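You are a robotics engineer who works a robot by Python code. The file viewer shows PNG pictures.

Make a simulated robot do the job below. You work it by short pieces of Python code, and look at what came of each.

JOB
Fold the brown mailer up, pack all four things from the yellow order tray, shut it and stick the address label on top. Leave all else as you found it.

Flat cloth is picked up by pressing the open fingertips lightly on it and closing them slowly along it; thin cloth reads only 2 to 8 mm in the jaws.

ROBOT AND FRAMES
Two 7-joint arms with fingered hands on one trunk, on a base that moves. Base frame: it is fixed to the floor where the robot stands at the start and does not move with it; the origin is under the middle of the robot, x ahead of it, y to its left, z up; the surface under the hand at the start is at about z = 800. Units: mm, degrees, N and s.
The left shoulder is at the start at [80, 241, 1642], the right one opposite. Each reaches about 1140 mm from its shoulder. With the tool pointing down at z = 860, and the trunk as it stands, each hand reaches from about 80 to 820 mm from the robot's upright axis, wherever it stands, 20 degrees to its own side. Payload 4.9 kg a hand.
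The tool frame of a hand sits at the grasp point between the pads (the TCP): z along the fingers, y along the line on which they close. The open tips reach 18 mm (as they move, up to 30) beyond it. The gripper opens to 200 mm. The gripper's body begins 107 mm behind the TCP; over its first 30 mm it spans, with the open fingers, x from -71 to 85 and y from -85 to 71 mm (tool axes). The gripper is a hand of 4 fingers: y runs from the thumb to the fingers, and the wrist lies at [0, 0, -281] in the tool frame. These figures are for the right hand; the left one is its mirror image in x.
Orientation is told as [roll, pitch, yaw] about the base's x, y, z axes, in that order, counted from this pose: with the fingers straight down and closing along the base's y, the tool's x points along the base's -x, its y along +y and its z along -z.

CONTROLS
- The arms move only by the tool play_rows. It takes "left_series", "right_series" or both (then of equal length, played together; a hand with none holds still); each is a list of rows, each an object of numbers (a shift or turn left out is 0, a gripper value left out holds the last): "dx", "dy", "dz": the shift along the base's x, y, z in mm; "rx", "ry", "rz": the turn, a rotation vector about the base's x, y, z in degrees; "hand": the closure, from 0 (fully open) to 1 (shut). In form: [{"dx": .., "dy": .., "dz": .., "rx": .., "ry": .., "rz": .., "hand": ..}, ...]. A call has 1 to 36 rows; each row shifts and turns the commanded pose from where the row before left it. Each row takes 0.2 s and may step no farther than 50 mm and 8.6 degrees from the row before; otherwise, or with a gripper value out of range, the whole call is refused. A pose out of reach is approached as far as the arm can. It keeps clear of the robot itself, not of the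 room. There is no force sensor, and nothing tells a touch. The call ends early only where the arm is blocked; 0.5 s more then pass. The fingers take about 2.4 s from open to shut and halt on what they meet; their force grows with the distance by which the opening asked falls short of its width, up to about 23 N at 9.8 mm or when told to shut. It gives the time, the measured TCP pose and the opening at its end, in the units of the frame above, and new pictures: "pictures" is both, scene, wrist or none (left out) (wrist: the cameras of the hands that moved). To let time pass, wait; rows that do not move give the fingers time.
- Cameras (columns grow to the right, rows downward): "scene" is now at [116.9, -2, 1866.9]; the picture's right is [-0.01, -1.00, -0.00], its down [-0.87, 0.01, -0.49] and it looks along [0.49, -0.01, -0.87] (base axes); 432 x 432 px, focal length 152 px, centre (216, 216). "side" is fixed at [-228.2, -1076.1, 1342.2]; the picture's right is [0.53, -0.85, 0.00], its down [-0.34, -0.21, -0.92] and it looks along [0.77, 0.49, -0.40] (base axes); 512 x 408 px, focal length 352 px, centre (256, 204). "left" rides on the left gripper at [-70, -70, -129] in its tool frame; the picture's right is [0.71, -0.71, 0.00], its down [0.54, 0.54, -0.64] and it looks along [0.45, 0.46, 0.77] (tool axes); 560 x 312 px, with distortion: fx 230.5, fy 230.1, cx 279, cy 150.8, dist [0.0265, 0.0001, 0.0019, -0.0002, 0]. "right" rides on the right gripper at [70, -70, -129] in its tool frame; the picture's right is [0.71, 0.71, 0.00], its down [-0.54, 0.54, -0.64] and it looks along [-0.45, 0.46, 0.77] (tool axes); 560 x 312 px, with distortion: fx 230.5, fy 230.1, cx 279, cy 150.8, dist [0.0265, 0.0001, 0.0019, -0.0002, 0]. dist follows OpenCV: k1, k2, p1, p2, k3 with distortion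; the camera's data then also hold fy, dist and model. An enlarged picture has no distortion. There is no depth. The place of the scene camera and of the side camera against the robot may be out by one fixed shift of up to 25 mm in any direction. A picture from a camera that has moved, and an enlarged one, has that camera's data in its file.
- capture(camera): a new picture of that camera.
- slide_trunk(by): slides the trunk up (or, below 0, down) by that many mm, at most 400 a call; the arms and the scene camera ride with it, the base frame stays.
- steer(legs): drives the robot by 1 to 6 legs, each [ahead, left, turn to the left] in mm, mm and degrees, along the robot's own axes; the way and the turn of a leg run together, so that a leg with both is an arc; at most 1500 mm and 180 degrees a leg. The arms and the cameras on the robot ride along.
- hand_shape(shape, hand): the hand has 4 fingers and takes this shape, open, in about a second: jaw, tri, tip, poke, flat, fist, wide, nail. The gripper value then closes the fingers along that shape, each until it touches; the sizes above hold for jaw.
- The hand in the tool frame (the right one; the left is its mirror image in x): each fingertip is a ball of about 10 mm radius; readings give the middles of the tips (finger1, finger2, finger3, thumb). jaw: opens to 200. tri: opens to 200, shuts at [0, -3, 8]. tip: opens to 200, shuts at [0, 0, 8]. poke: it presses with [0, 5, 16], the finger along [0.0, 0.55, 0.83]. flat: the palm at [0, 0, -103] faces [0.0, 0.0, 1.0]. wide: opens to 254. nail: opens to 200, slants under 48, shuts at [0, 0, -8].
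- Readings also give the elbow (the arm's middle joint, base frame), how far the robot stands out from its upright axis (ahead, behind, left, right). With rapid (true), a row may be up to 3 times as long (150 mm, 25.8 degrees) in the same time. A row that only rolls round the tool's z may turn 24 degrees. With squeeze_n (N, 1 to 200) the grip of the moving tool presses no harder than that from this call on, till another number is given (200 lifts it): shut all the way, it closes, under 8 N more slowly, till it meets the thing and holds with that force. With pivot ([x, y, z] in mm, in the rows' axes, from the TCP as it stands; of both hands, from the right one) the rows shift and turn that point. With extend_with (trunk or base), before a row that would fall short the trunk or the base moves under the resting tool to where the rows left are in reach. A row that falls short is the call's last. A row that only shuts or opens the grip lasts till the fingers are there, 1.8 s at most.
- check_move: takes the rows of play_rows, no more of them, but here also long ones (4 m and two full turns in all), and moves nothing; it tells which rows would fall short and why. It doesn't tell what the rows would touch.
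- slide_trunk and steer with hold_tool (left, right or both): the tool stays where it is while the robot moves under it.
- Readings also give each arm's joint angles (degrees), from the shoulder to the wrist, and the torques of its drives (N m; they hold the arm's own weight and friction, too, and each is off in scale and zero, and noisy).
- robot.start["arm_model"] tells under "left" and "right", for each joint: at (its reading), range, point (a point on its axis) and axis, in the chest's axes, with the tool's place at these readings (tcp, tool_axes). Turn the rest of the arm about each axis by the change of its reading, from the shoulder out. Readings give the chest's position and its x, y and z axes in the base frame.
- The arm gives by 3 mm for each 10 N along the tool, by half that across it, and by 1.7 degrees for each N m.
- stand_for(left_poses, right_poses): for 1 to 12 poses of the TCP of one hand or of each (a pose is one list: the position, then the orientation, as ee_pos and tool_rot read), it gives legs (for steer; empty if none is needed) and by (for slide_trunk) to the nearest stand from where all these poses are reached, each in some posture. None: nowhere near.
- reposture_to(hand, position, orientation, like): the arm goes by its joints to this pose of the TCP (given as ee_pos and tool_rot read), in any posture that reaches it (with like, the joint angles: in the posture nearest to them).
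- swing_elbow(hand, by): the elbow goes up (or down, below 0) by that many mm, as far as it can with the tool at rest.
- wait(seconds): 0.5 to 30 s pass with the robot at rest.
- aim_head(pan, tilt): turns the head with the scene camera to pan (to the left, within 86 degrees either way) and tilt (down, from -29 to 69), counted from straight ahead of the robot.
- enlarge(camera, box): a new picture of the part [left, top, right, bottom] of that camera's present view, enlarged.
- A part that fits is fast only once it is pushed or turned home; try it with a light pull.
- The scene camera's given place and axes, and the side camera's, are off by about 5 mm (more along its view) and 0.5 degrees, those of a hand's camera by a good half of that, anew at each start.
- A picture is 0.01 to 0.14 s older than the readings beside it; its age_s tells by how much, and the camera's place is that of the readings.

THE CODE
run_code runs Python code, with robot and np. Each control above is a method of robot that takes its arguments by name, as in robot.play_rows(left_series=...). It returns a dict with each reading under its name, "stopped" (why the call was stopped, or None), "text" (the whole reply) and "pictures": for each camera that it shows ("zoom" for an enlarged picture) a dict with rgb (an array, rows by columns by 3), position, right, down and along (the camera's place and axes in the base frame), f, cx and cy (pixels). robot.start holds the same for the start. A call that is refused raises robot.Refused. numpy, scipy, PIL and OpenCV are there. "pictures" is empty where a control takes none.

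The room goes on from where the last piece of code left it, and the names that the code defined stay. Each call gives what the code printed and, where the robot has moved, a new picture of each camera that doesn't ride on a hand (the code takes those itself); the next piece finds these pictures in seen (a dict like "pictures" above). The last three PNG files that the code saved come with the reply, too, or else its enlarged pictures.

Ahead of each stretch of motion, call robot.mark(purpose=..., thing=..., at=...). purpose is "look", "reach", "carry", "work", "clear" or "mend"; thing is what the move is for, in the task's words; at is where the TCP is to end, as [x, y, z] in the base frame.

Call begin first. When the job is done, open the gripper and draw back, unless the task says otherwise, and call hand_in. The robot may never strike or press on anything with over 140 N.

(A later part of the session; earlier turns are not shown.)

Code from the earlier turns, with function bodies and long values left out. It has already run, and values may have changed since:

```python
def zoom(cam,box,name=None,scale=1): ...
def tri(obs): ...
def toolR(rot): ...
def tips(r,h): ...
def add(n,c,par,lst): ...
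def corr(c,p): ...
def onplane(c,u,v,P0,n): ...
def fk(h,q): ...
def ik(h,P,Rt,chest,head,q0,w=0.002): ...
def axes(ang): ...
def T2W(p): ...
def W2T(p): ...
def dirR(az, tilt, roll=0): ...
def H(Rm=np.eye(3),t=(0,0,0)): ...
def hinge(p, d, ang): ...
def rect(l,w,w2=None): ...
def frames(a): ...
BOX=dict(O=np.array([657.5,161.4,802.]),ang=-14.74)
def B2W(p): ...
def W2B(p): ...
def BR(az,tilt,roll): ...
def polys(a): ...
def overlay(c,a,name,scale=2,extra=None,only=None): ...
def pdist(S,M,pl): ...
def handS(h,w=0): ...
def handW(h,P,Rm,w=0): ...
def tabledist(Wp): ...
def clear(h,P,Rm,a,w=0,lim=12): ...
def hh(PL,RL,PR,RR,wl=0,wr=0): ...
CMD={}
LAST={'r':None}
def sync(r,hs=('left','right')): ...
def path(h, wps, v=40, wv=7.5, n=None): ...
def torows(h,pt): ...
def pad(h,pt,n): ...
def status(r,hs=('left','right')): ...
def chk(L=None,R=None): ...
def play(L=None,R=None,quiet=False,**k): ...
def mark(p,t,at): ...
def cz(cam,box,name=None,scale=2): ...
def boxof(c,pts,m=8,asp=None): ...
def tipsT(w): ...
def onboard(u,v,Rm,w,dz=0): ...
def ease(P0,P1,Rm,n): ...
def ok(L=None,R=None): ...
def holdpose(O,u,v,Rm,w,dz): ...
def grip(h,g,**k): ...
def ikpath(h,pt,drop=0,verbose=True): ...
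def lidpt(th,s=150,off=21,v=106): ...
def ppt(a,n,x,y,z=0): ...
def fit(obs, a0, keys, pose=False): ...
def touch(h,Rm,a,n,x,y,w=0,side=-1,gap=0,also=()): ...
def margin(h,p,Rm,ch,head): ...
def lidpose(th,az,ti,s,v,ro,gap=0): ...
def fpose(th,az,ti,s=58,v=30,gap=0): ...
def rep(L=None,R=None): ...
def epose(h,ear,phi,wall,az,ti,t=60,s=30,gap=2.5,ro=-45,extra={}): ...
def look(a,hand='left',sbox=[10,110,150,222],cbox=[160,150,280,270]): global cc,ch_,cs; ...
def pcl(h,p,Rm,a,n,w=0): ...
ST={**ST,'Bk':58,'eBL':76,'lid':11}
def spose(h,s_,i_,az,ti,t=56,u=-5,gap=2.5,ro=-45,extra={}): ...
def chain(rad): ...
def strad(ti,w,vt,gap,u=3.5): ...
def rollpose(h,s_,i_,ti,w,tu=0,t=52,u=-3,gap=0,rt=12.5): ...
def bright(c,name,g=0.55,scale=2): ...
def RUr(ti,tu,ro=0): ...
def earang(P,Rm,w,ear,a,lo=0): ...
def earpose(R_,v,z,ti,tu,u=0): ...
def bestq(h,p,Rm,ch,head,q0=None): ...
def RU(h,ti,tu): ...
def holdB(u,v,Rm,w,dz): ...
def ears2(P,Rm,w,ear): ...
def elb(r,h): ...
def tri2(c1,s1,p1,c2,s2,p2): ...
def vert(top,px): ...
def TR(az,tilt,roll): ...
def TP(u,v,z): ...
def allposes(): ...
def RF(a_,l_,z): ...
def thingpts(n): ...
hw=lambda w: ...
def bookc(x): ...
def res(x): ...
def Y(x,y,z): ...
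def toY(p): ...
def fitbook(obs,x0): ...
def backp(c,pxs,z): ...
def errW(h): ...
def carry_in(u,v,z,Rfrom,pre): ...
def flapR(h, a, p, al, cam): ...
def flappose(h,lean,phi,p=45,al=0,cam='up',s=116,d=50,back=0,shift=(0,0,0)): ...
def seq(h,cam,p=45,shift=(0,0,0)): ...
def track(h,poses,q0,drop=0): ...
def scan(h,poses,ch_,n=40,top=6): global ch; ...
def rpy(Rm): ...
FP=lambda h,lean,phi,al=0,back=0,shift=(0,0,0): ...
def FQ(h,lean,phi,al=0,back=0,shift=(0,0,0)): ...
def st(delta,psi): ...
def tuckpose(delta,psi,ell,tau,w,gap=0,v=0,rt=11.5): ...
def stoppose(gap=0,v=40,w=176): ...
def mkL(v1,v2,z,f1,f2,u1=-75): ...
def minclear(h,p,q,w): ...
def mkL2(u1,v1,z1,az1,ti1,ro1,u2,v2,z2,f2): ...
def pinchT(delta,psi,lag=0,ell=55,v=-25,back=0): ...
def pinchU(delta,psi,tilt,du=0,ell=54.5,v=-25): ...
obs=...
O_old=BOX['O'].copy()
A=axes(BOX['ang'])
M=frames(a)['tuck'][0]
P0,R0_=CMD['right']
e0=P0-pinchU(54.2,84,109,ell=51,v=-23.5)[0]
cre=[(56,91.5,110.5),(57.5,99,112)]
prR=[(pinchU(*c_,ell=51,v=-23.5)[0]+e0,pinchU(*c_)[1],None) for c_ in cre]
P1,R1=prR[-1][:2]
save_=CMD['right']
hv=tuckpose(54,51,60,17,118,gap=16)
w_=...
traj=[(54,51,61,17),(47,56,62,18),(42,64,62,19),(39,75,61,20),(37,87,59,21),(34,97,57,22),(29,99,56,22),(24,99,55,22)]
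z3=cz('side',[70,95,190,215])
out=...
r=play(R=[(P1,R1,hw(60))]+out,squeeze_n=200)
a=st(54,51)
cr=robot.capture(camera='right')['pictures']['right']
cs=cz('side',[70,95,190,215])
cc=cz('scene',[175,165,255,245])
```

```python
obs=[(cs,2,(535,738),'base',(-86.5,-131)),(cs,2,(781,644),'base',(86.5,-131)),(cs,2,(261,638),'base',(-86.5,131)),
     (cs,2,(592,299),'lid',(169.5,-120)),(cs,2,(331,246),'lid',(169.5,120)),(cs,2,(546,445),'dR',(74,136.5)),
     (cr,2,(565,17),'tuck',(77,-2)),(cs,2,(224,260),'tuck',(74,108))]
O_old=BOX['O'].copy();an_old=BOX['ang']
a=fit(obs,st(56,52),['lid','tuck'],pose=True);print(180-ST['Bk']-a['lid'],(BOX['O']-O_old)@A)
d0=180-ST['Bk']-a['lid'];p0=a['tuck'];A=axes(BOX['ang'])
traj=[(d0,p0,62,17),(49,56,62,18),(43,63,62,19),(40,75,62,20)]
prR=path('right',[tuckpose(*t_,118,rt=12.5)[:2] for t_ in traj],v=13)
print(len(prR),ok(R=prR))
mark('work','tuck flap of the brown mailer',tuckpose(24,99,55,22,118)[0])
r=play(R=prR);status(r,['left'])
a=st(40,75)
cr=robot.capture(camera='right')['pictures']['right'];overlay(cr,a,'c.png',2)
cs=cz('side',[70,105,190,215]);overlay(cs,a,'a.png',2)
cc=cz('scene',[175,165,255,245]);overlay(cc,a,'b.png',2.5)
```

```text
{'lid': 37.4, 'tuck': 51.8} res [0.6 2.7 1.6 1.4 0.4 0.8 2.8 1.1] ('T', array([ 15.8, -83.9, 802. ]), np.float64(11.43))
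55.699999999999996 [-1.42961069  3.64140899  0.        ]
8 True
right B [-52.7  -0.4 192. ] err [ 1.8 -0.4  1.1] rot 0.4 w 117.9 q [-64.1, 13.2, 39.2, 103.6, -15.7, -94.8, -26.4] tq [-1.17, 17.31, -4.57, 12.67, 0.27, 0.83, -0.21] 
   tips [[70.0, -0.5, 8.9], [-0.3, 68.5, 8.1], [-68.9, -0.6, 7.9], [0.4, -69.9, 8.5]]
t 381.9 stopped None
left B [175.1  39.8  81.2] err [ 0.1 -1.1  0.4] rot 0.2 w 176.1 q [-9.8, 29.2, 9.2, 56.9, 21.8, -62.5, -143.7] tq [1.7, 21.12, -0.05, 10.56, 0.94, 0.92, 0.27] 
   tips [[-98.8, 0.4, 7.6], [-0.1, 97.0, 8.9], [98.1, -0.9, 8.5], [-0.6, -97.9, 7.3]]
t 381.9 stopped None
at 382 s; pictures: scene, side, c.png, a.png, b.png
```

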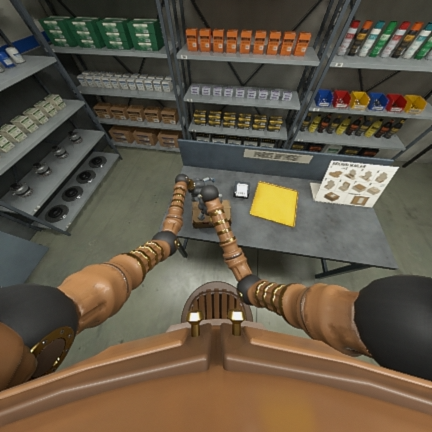

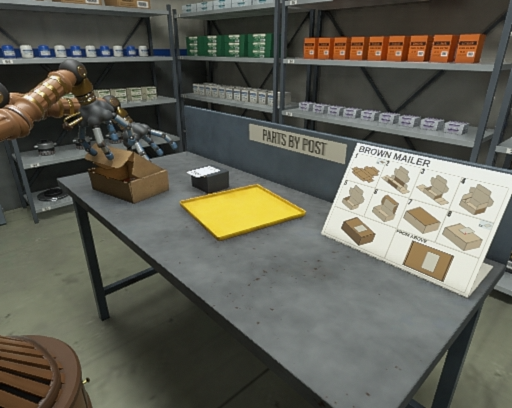

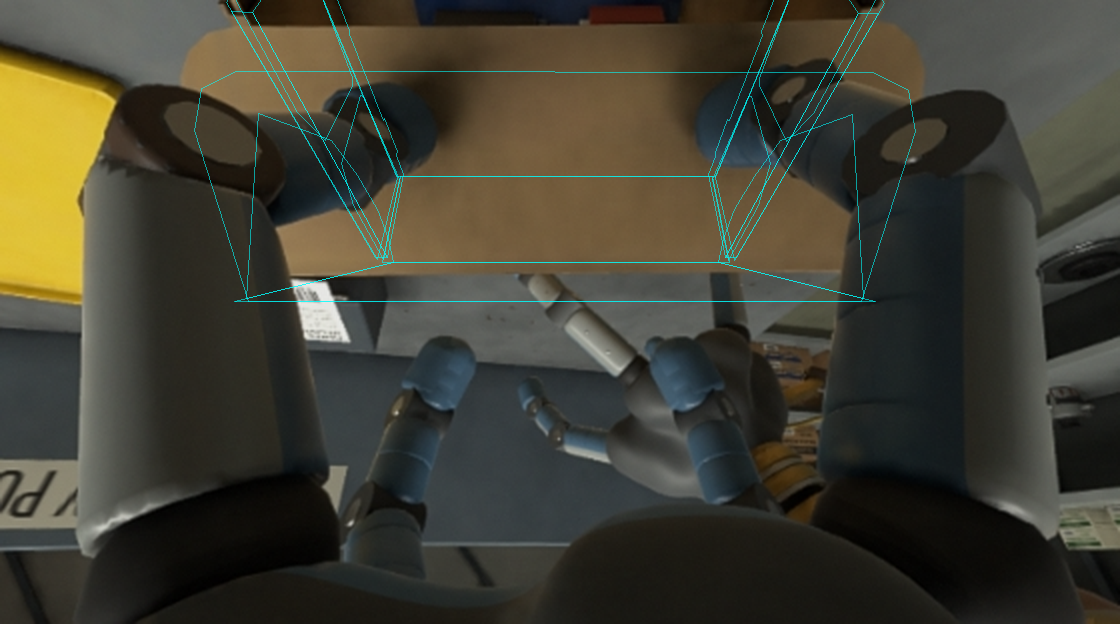

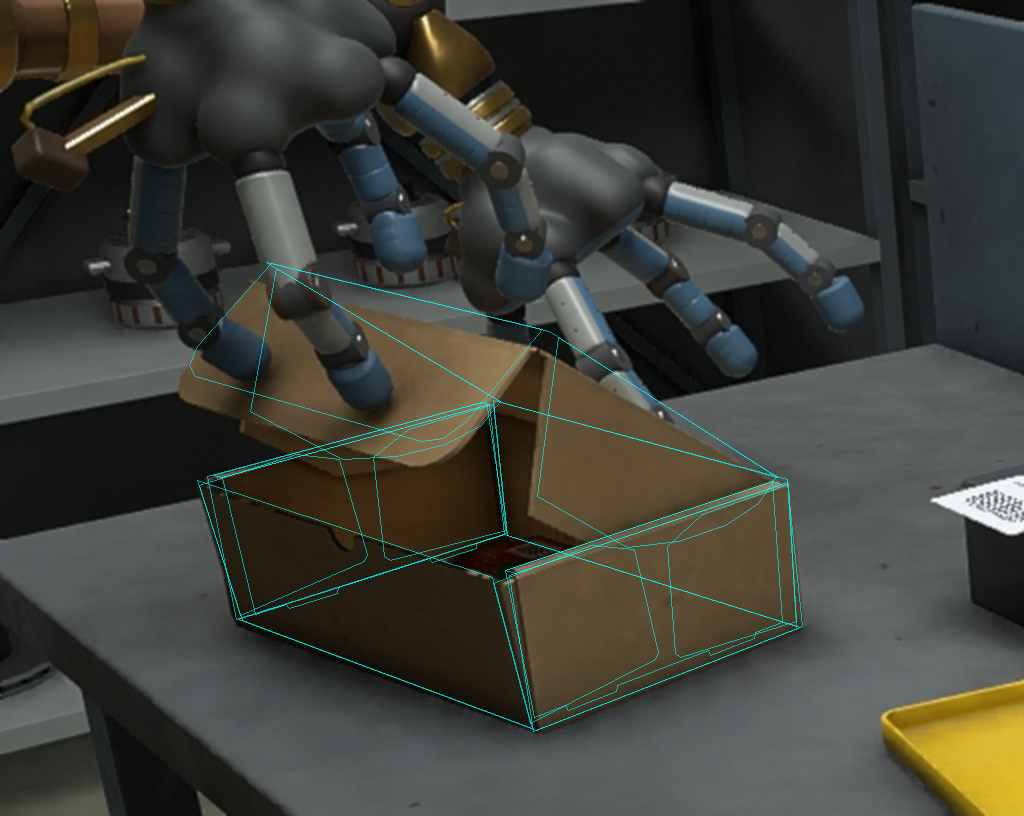

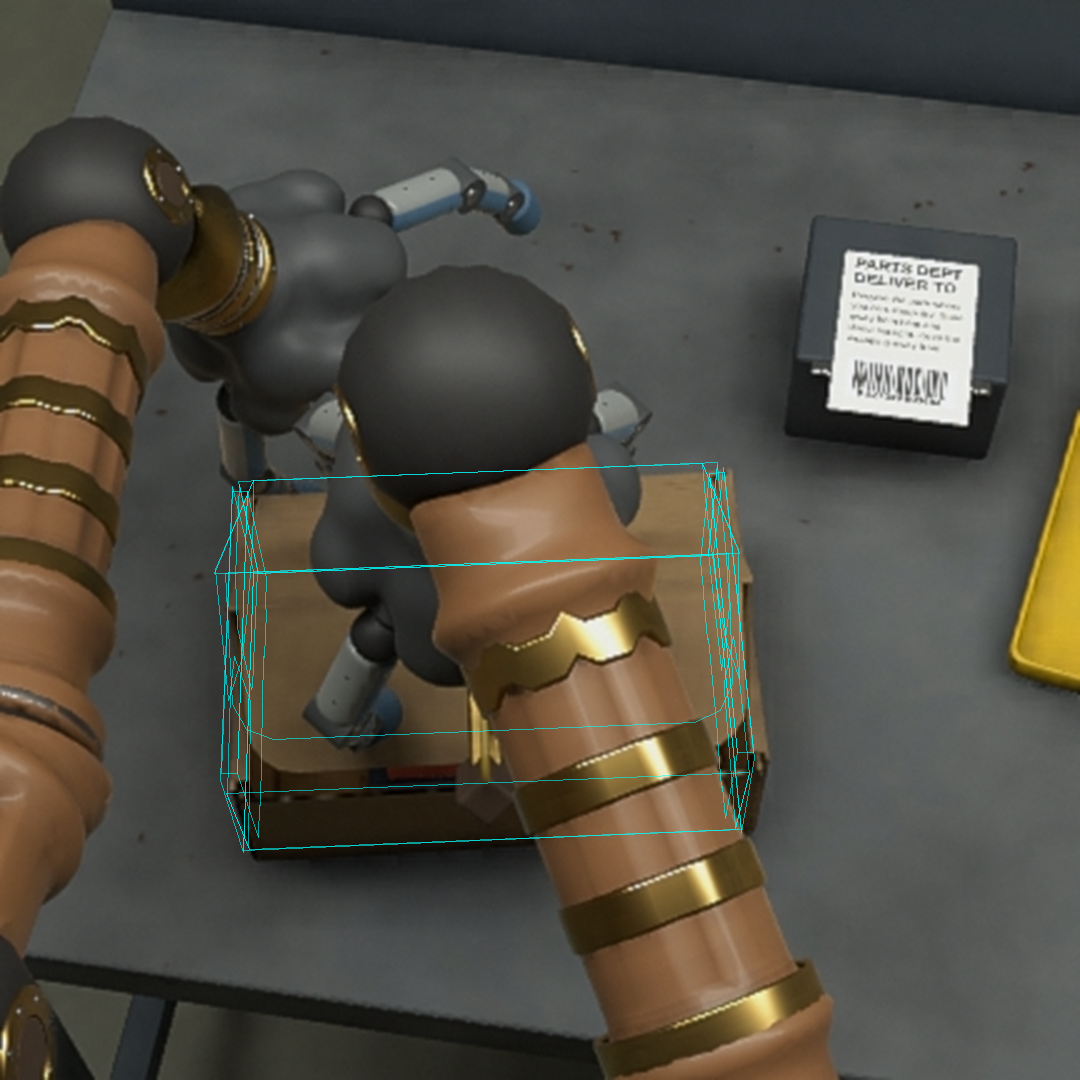

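```python
obs=[(cs,2,(535,731),'base',(-86.5,-131)),(cs,2,(800,628),'base',(86.5,-131)),(cs,2,(235,623),'base',(-86.5,131)),
     (cc,2.5,(753,832),'base',(-86.5,-131)),(cc,2.5,(254,858),'base',(-86.5,131)),(cs,2,(534,348),'lid',(169.5,-120)),(cs,2,(262,283),'lid',(169.5,120)),(cs,2,(528,516),'dR',(74,136.5)),
     (cr,2,(565,24),'tuck',(77,-2)),(cc,2.5,(300,772),'tuck',(77,88)),(cs,2,(412,466),'tuck',(77,-97))]
O_old=BOX['O'].copy();an_old=BOX['ang']
a=fit(obs,st(36,73),['lid','tuck'],pose=True);print(180-ST['Bk']-a['lid'],(BOX['O']-O_old)@A);A=axes(BOX['ang'])
d0=180-ST['Bk']-a['lid'];p0=a['tuck']
M=frames(a)['tuck'][0];print([(np.linalg.inv(M)@np.r_[t,1])[:3].round(1) for t in W2B(tips(LAST['r'],'right'))]);print(W2B(tips(LAST['r'],'right')).round(1))
print(W2B(tips(LAST['r'],'left')).round(1),round(pcl('left',np.array(LAST['r']['left_ee_pos']),toolR(LAST['r']['left_tool_rot']),a,'Bk',176),1))
overlay(cs,a,'a.png',2);overlay(cc,a,'b.png',2.5)
for t_ in [(d0,p0,52,20),(35,84,52,21),(33,94,52,22),(30,100,51,22),(25,100,51,22),(21,100,50,22)]:
    P,Rm,a_=tuckpose(*t_,118,rt=12.5);tip=(frames(a_)['tuck'][0]@np.array([77,0,0,1]))[:3]
    print(t_,W2B(P).round(1),'tip',tip[[0,2]].round(),clear('right',P,Rm,a_,w=118,lim=14))
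```

```text
{'lid': 56.6, 'tuck': 72.3} res [1.7 1.6 0.6 4.1 3.3 2.6 3.8 3.2 7.  3.1 0.8] ('T', array([ 12.7, -86.8, 802. ]), np.float64(11.46))
36.49999999999999 [-3.61257954 -2.21053896  0.        ]
[array([ 48.1,  50.9, -15.3]), array([-46.8,  50.3,  11.2]), array([-46.6, -47.1,  11.4]), array([ 47.7, -47.4, -15.1])]
[[-93.2  50.9 166.9]
 [ -0.8  50.3 201. ]
 [ -0.7 -47.1 200.7]
 [-92.8 -47.4 167. ]]
[[128.8 101.3  19.5]
 [108.3 -24.7  72.1]
 [234.7 -23.3 129.2]
 [255.5 102.9  76.5]] -2.4
(36.49999999999999, 72.3, 52, 20) [-52.5   0.  187.8] tip [-108.  138.] tuck/tip:2
(35, 84, 52, 21) [-49.8   0.  174. ] tip [-98. 121.] tuck/tip:2
(33, 94, 52, 22) [-46.4  -0.  161.2] tip [-88. 107.] tuck/tip:2
(30, 100, 51, 22) [-44.1   0.  149.2] tip [-82.  94.] lid/tip:13 tuck/tip:2
(25, 100, 51, 22) [-47.1   0.  133.6] tip [-83.  79.] lid/tip:7 tuck/tip:2
(21, 100, 50, 22) [-48.3   0.  121.9] tip [-82.  67.] F/tip:4 lid/tip:3 tuck/tip:2
at 382 s; pictures: a.png, b.png
```

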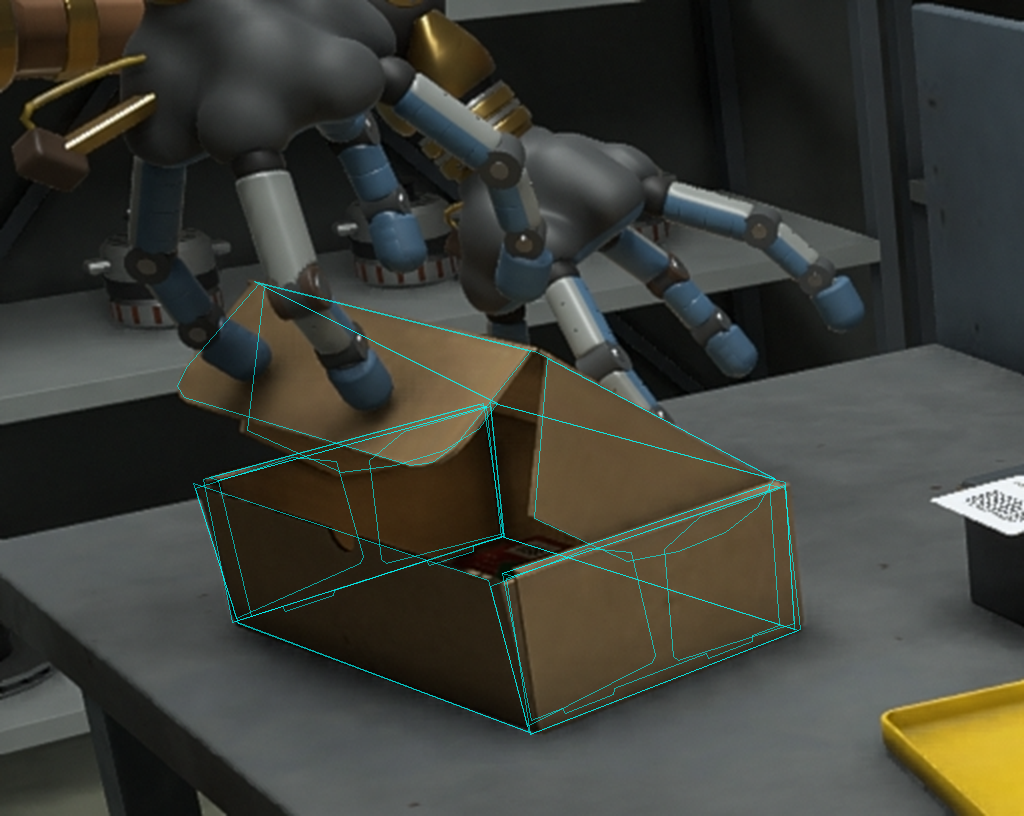

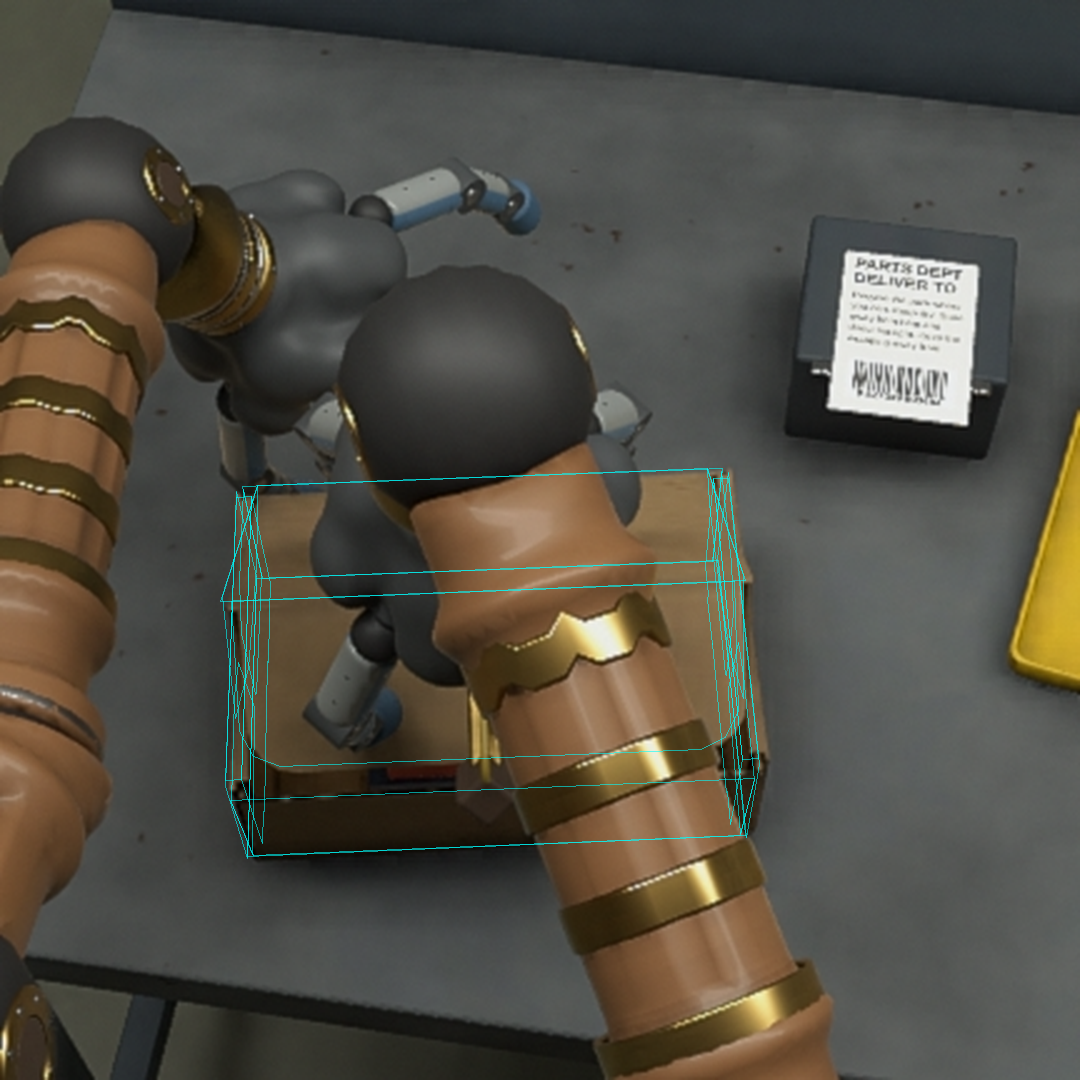

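```python
def tp2(d_,p_,l_,ta,du=0): P,Rm,_=tuckpose(d_,p_,l_,ta,118,rt=13);return (P+A@[du,-1,0],Rm)
prR=path('right',[tp2(35.5,83,48.5,21,0),tp2(34,92,49,22,1),tp2(32,98,49,22,2)],v=10)
print(len(prR),ok(R=prR))
r=play(R=prR);status(r,['left'])
a=st(32,98)
cr=robot.capture(camera='right')['pictures']['right'];overlay(cr,a,'c.png',2)
cs=cz('side',[70,105,190,215]);overlay(cs,a,'a.png',2)
cc=cz('scene',[175,165,255,245]);overlay(cc,a,'b.png',2.5)
```

```text
4 True
right B [-39.8  -1.7 158.7] err [ 1.9 -0.7  0.2] rot 0.5 w 118.3 q [-63.7, 11.5, 38.9, 100.2, -15.2, -88.6, -25.0] tq [0.8, 17.06, -3.48, 12.69, -0.33, 1.2, -0.13] 
   tips [[70.4, 0.3, 7.6], [-0.3, 68.5, 8.1], [-68.9, -0.6, 7.9], [0.4, -69.9, 8.5]]
t 383.2 stopped None
left B [178.9  42.2  81.2] err [ 0.2 -0.9  0.4] rot 0.1 w 175.3 q [-9.8, 29.2, 9.2, 56.9, 21.8, -62.5, -143.7] tq [1.39, 20.43, -0.36, 10.6, 0.92, 0.8, 0.29] 
   tips [[-98.8, 0.4, 7.6], [0.2, 97.2, 8.2], [98.1, -0.9, 8.5], [-0.6, -97.9, 7.3]]
t 383.2 stopped None
at 383 s; pictures: scene, side, c.png, a.png, b.png
```

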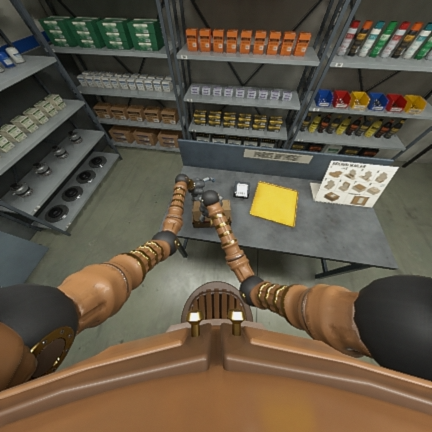

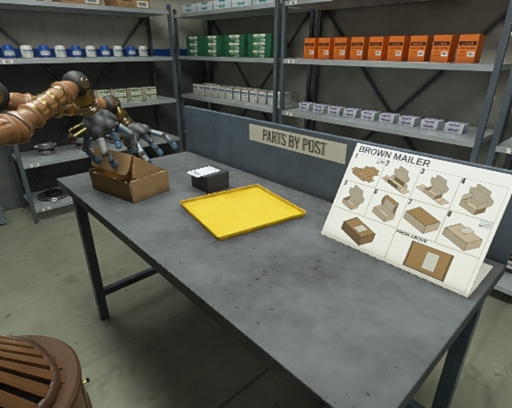

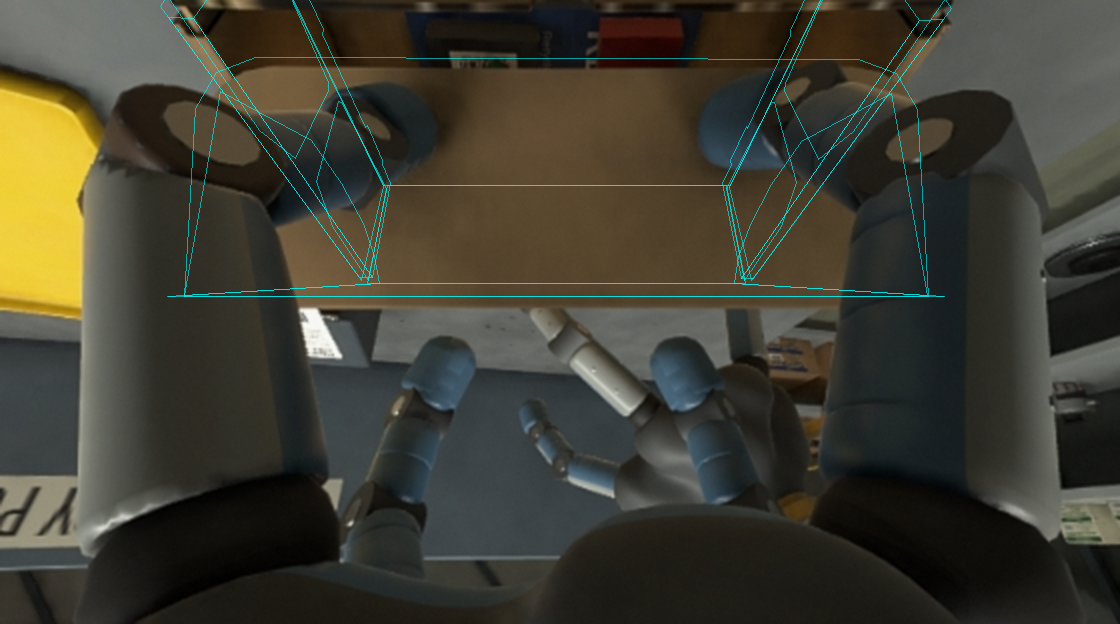

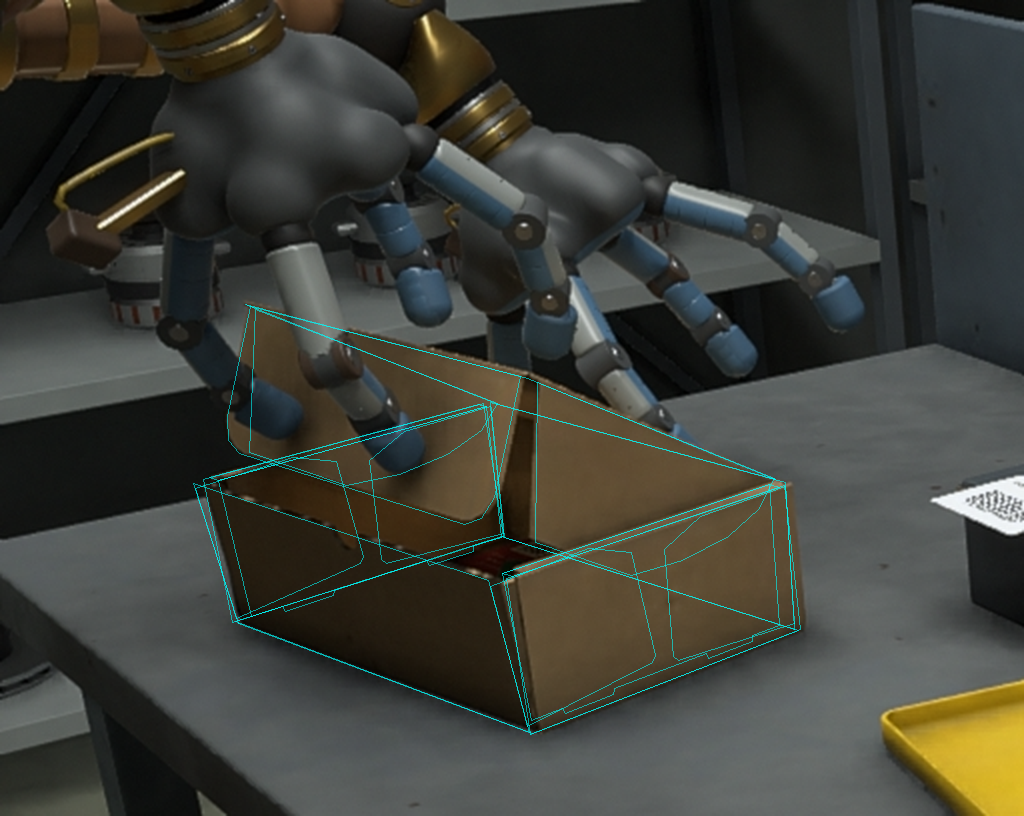

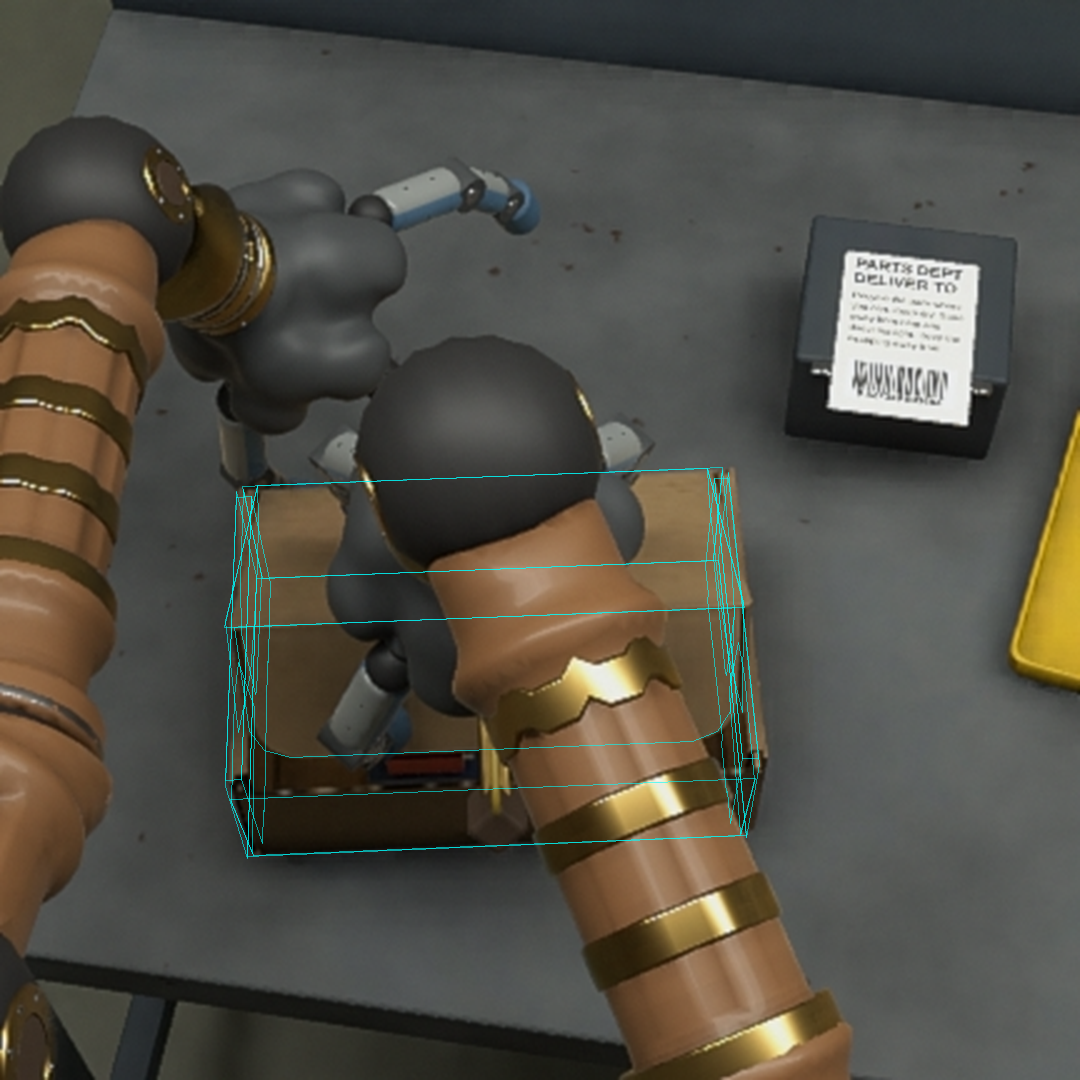

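```python
for t_ in [(29,98,49,17),(25,98,49,17),(21.5,98,49,19)]:
    P,Rm,a_=tuckpose(*t_,118,rt=13);tip=(frames(a_)['tuck'][0]@np.array([77,0,0,1]))[:3]
    print(t_,W2B(P).round(1),'tip',tip[[0,2]].round(),clear('right',P,Rm,a_,w=118,lim=14))
prR=path('right',[tp2(29,98,49,17,1),tp2(25,98,49,17,1),tp2(21.5,98,49,19,1)],v=9)
print(len(prR),ok(R=prR))
mark('work','lid of the brown mailer',prR[-1][0])
r=play(R=prR)
a=st(21.5,98)
cr=robot.capture(camera='right')['pictures']['right'];overlay(cr,a,'c.png',2)
cs=cz('side',[80,125,180,210]);overlay(cs,a,'a.png',2);print(W2B(tips(r,'right')).round(1))
```

```text
(29, 98, 49, 17) [-44.   -0.  145.4] tip [-85.  92.] lid/tip:8 tuck/tip:3
(25, 98, 49, 17) [-46.5   0.  132.8] tip [-85.  80.] lid/tip:3 tuck/tip:3
(21.5, 98, 49, 19) [-48.7   0.  123.2] tip [-85.  69.] F/tip:7 lid/tip:1 tuck/tip:3
4 True
right B [-47.   -1.5 124.5] err [ 0.7 -0.5  1.3] rot 0.3 w 118.9 q [-64.9, 11.6, 40.9, 96.1, -14.7, -86.8, -24.9] tq [-0.37, 15.11, -3.45, 11.75, 0.12, 0.53, 0.01] 
   tips [[67.3, -1.3, 7.2], [-1.2, 70.2, 8.0], [-68.6, 0.5, 7.7], [0.4, -69.9, 8.5]]
t 384.5 stopped None
[[-90.7  44.9 101.7]
 [  3.1  47.5 133.3]
 [  1.9 -49.4 133.4]
 [-91.  -51.  100.4]]
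at 384 s; pictures: scene, side, c.png, a.png
```

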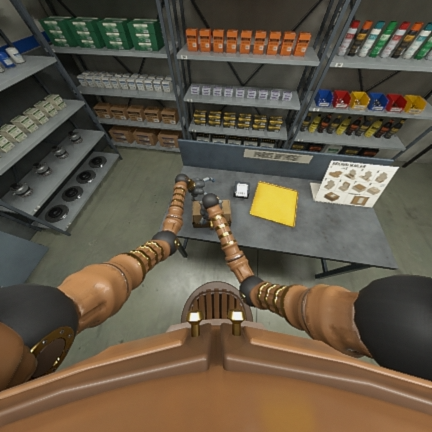

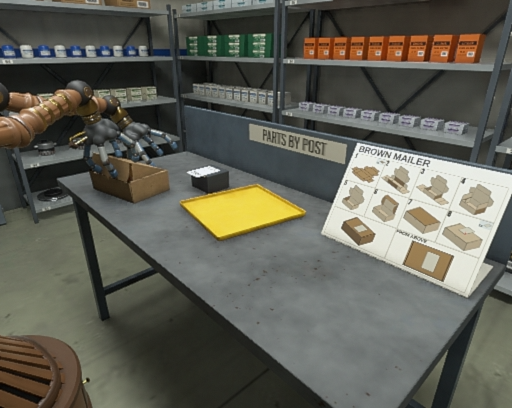

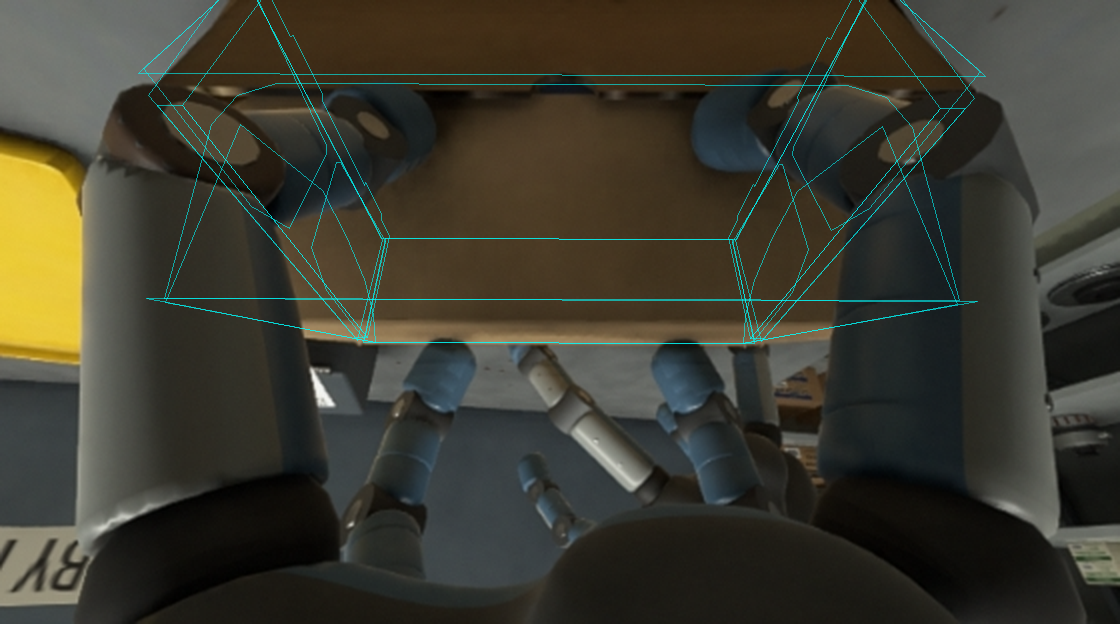

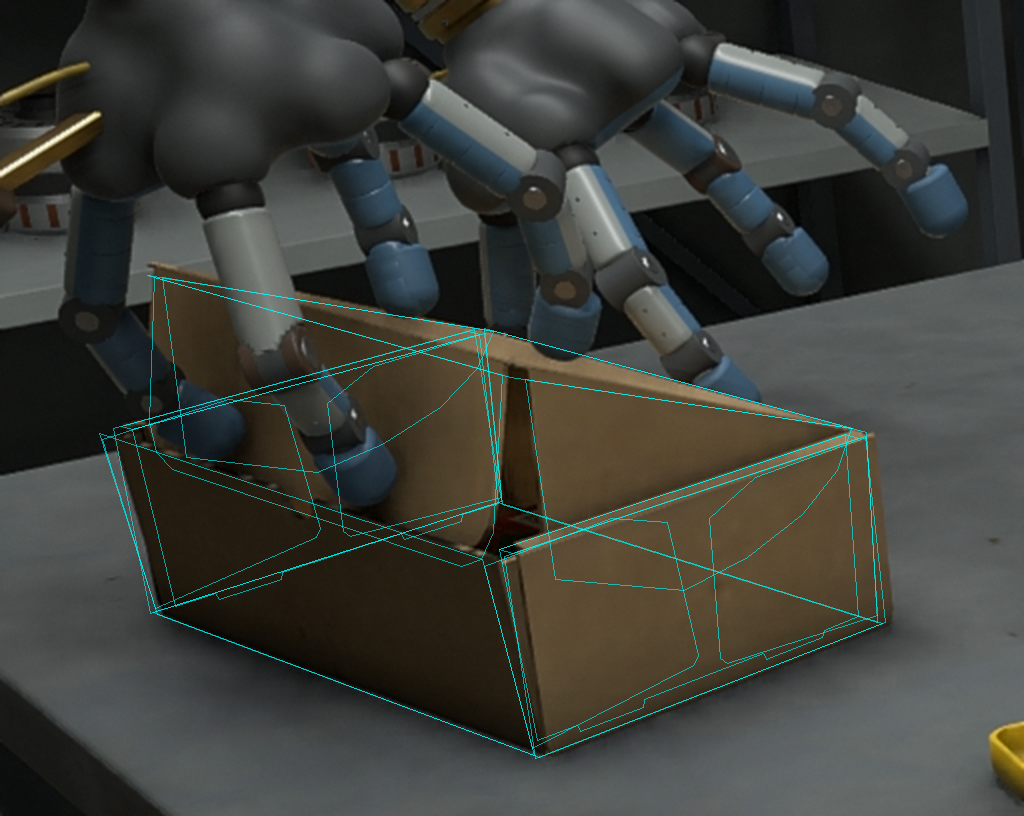

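```python
z1=cz('side',[108,162,142,190]);overlay(z1,None,'a.png',2)
z2=zoom('right',[215,15,345,85]);bright(z2,'b.png',0.6,2) if False else overlay(z2,None,'b.png',2)
z3=cz('side',[88,148,122,180]);overlay(z3,None,'c.png',2)
```

```text
at 384 s; pictures: a.png, b.png, c.png
```

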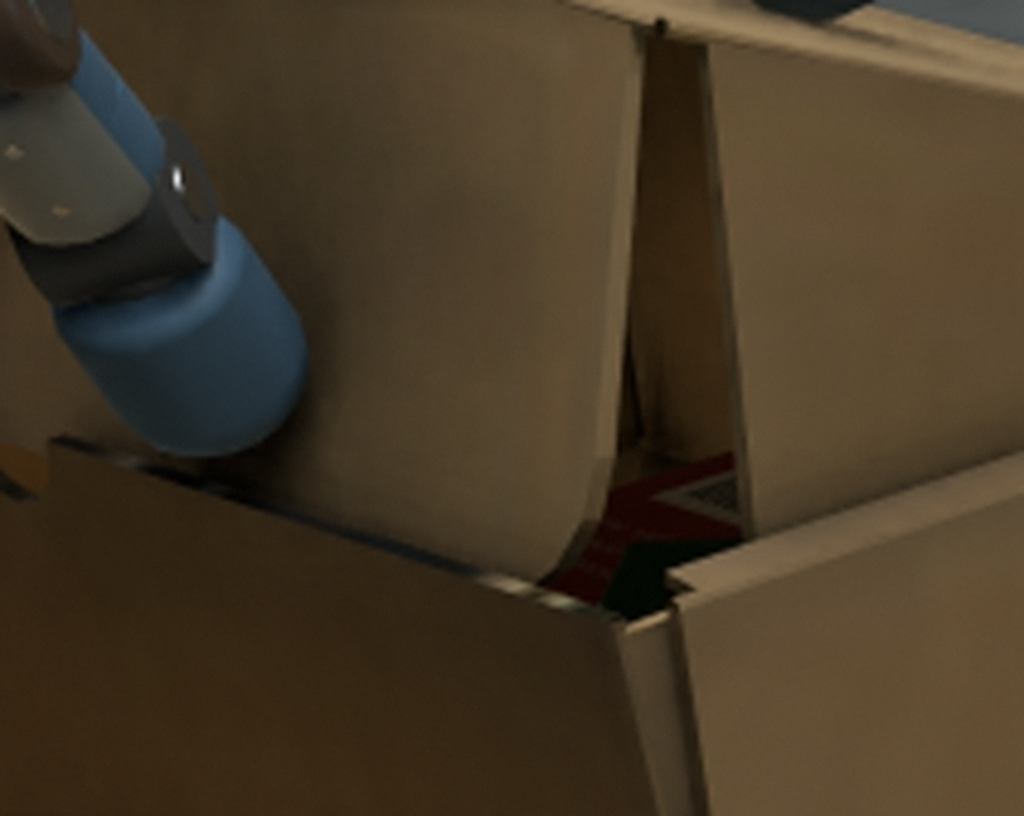

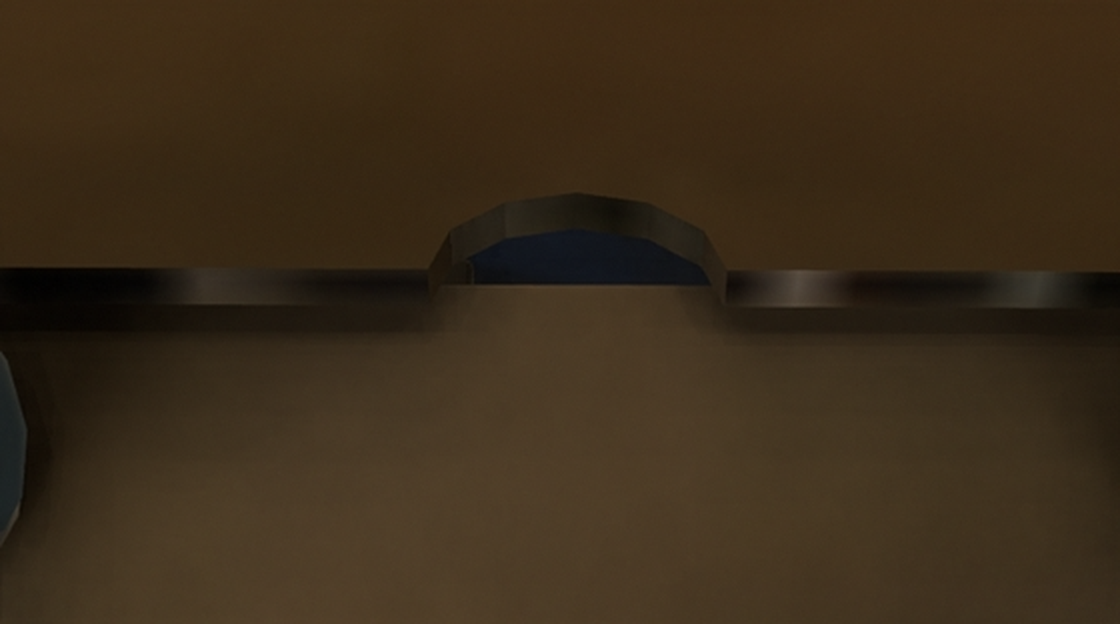

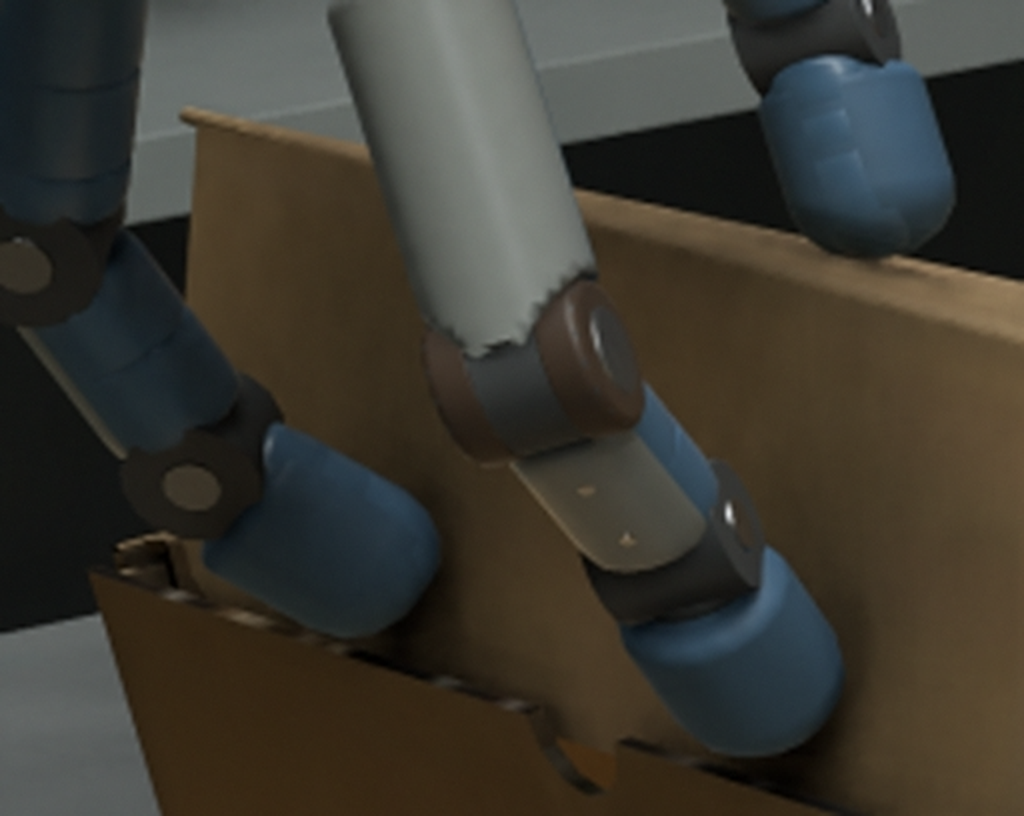

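```python
P0,R0_=CMD['right']
def backmid(P,Rm): 
    t=W2B(P+tipsT(118)@Rm.T);return t[np.argsort(-t[:,0])[:2]].mean(0)
b0=backmid(P0,R0_);Hh=np.array([93.5,0,82.]);rel=b0-Hh;print(b0,np.linalg.norm(rel[[0,2]]))
def lidpose(dd,tau):
    c,s=np.cos(np.radians(dd)),np.sin(np.radians(dd))
    b=Hh+np.array([rel[0]*c-rel[2]*s,rel[1],rel[0]*s+rel[2]*c]);Rm=BR(0,tau,-45)
    t=tipsT(118)@Rm.T@A;m=t[np.argsort(-t[:,0])[:2]].mean(0);return B2W(b-m),Rm,b
# angle at which the tips' centres are 14 mm above a flat lid
rr=np.linalg.norm(rel[[0,2]]);dflat=np.degrees(np.arctan2(rel[2],-rel[0])-np.arcsin(13.5/rr));print(dflat)
sched=[(2.5,15.5),(5.5,11),(9,6),(13,1.5),(17,-2),(dflat-1,-3.5),(dflat+1.5,-4)]
prR=[lidpose(*s_)[:2]+(None,) for s_ in sched]
for s_,(p,q,g) in zip(sched,prR): print(lidpose(*s_)[2].round(1),clear('right',p,q,{**st(dflat-s_[0],92),'F':86},w=118,lim=12),round(hh(*CMD['left'],p,q,176,118)))
good=ok(R=prR)
if good:
    mark('work','lid of the brown mailer',prR[-1][0])
    r=play(R=prR)
    a=st(0,86)
    cr=robot.capture(camera='right')['pictures']['right'];overlay(cr,None,'c.png',2)
    cs=cz('side',[80,130,180,210]);overlay(cs,a,'a.png',2);print(W2B(tips(r,'right')).round(1))
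```

```text
[  1.03601476  -1.         131.50778164] 104.88378811760256
20.77055225089059
[ -1.   -1.  127.4] F/tip:8 lid/tip:3 tuck/tip:3 56
[ -3.3  -1.  122.4] F/tip:11 lid/tip:3 tuck/tip:9 52
[ -5.6  -1.  116.4] lid/tip:3 48
[ -7.7  -1.  109.4] lid/tip:2 45
[ -9.4  -1.  102.3] lid/tip:2 43
[-10.3  -1.   97.3] lid/tip:2 43
[-10.8  -1.   92.8] F/tip:12 lid/tip:2 44
right B [-57.8  -1.5 105.5] err [ 1.1 -0.5  1.3] rot 0.4 w 117.2 q [-54.5, 25.1, 42.1, 79.9, -16.0, -102.0, -33.7] tq [-0.64, 23.06, -6.26, 10.4, 0.63, -0.18, -0.18] 
   tips [[68.4, -0.4, 8.1], [0.1, 66.8, 8.4], [-67.6, -1.2, 7.6], [0.4, -69.9, 8.5]]
t 386.4 stopped None
[[-106.7   46.8  100.5]
 [ -11.2   45.7   94.1]
 [ -11.6  -50.2   94.9]
 [-108.1  -50.5  100.2]]
at 386 s; pictures: scene, side, c.png, a.png
```

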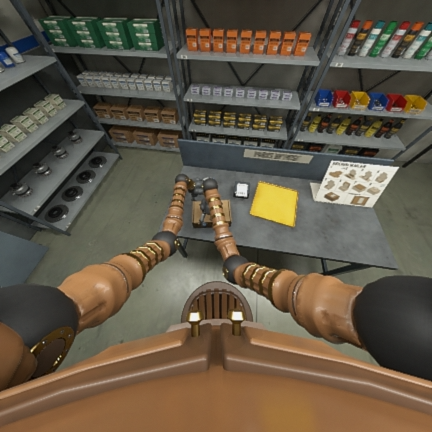

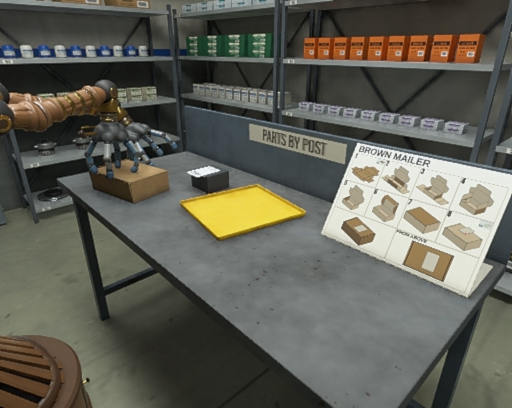

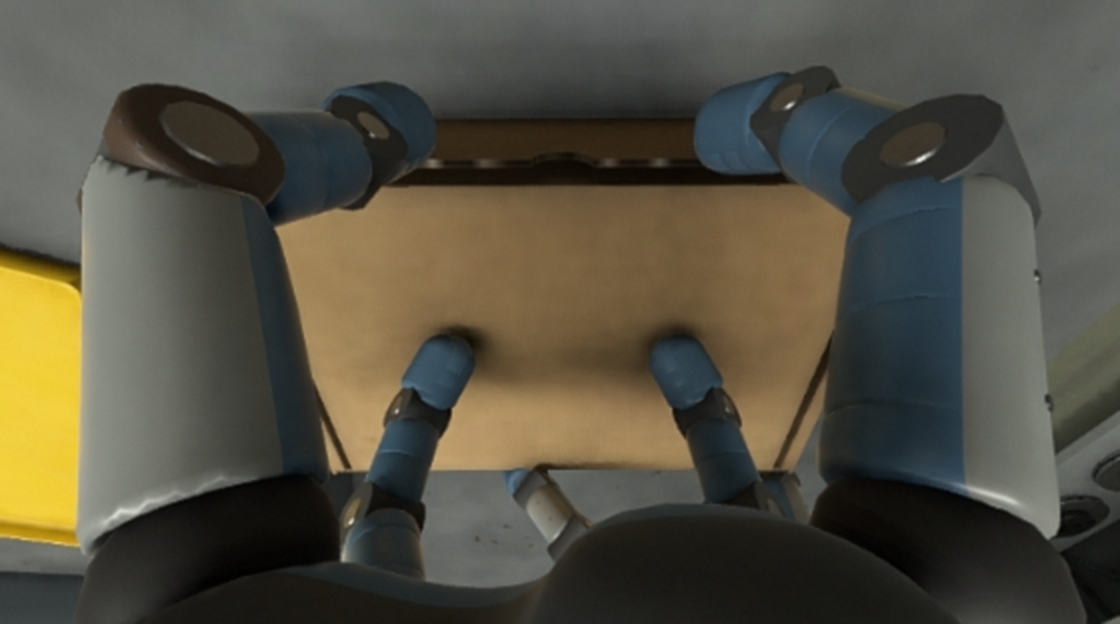

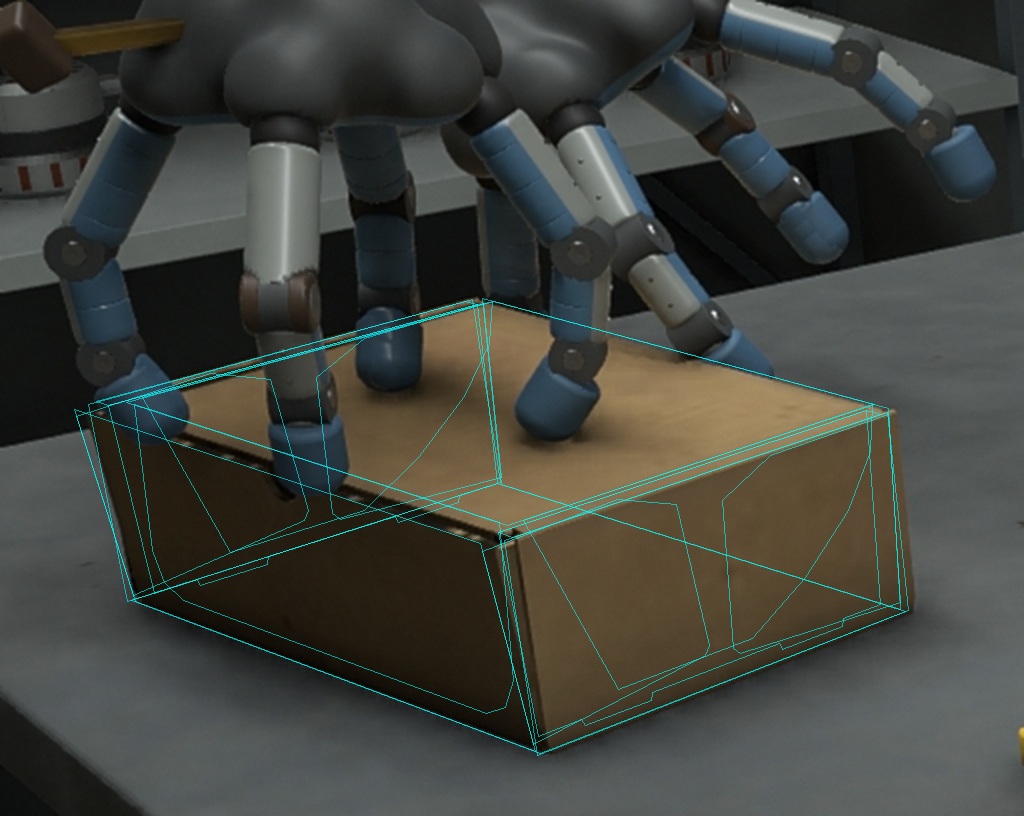

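```python
P0,R0_=CMD['right']
mark('clear','lid of the brown mailer',P0+[0,0,45])
r=play(R=[(P0+[0,0,z],R0_,None) for z in (5,14,28)]+[(P0+A@[-3,-8,45],BR(0,2,-45),None)])
cr=robot.capture(camera='right')['pictures']['right'];overlay(cr,None,'c.png',2)
cs=cz('side',[80,130,180,210]);overlay(cs,None,'a.png',2)
z1=cz('side',[112,172,146,199]);overlay(z1,None,'b.png',2)
```

```text
right B [-58.7  -9.2 149. ] err [ 3.3 -0.2 -0.2] rot 0.2 w 118.0 q [-58.3, 21.9, 43.0, 90.4, -16.0, -104.1, -33.5] tq [-0.93, 22.86, -6.52, 12.3, 0.37, 0.03, -0.19] 
   tips [[68.4, -0.4, 8.1], [-0.3, 68.9, 7.7], [-68.4, -0.3, 7.6], [0.4, -69.9, 8.5]]
t 387.8 stopped None
at 388 s; pictures: scene, side, c.png, a.png, b.png
```

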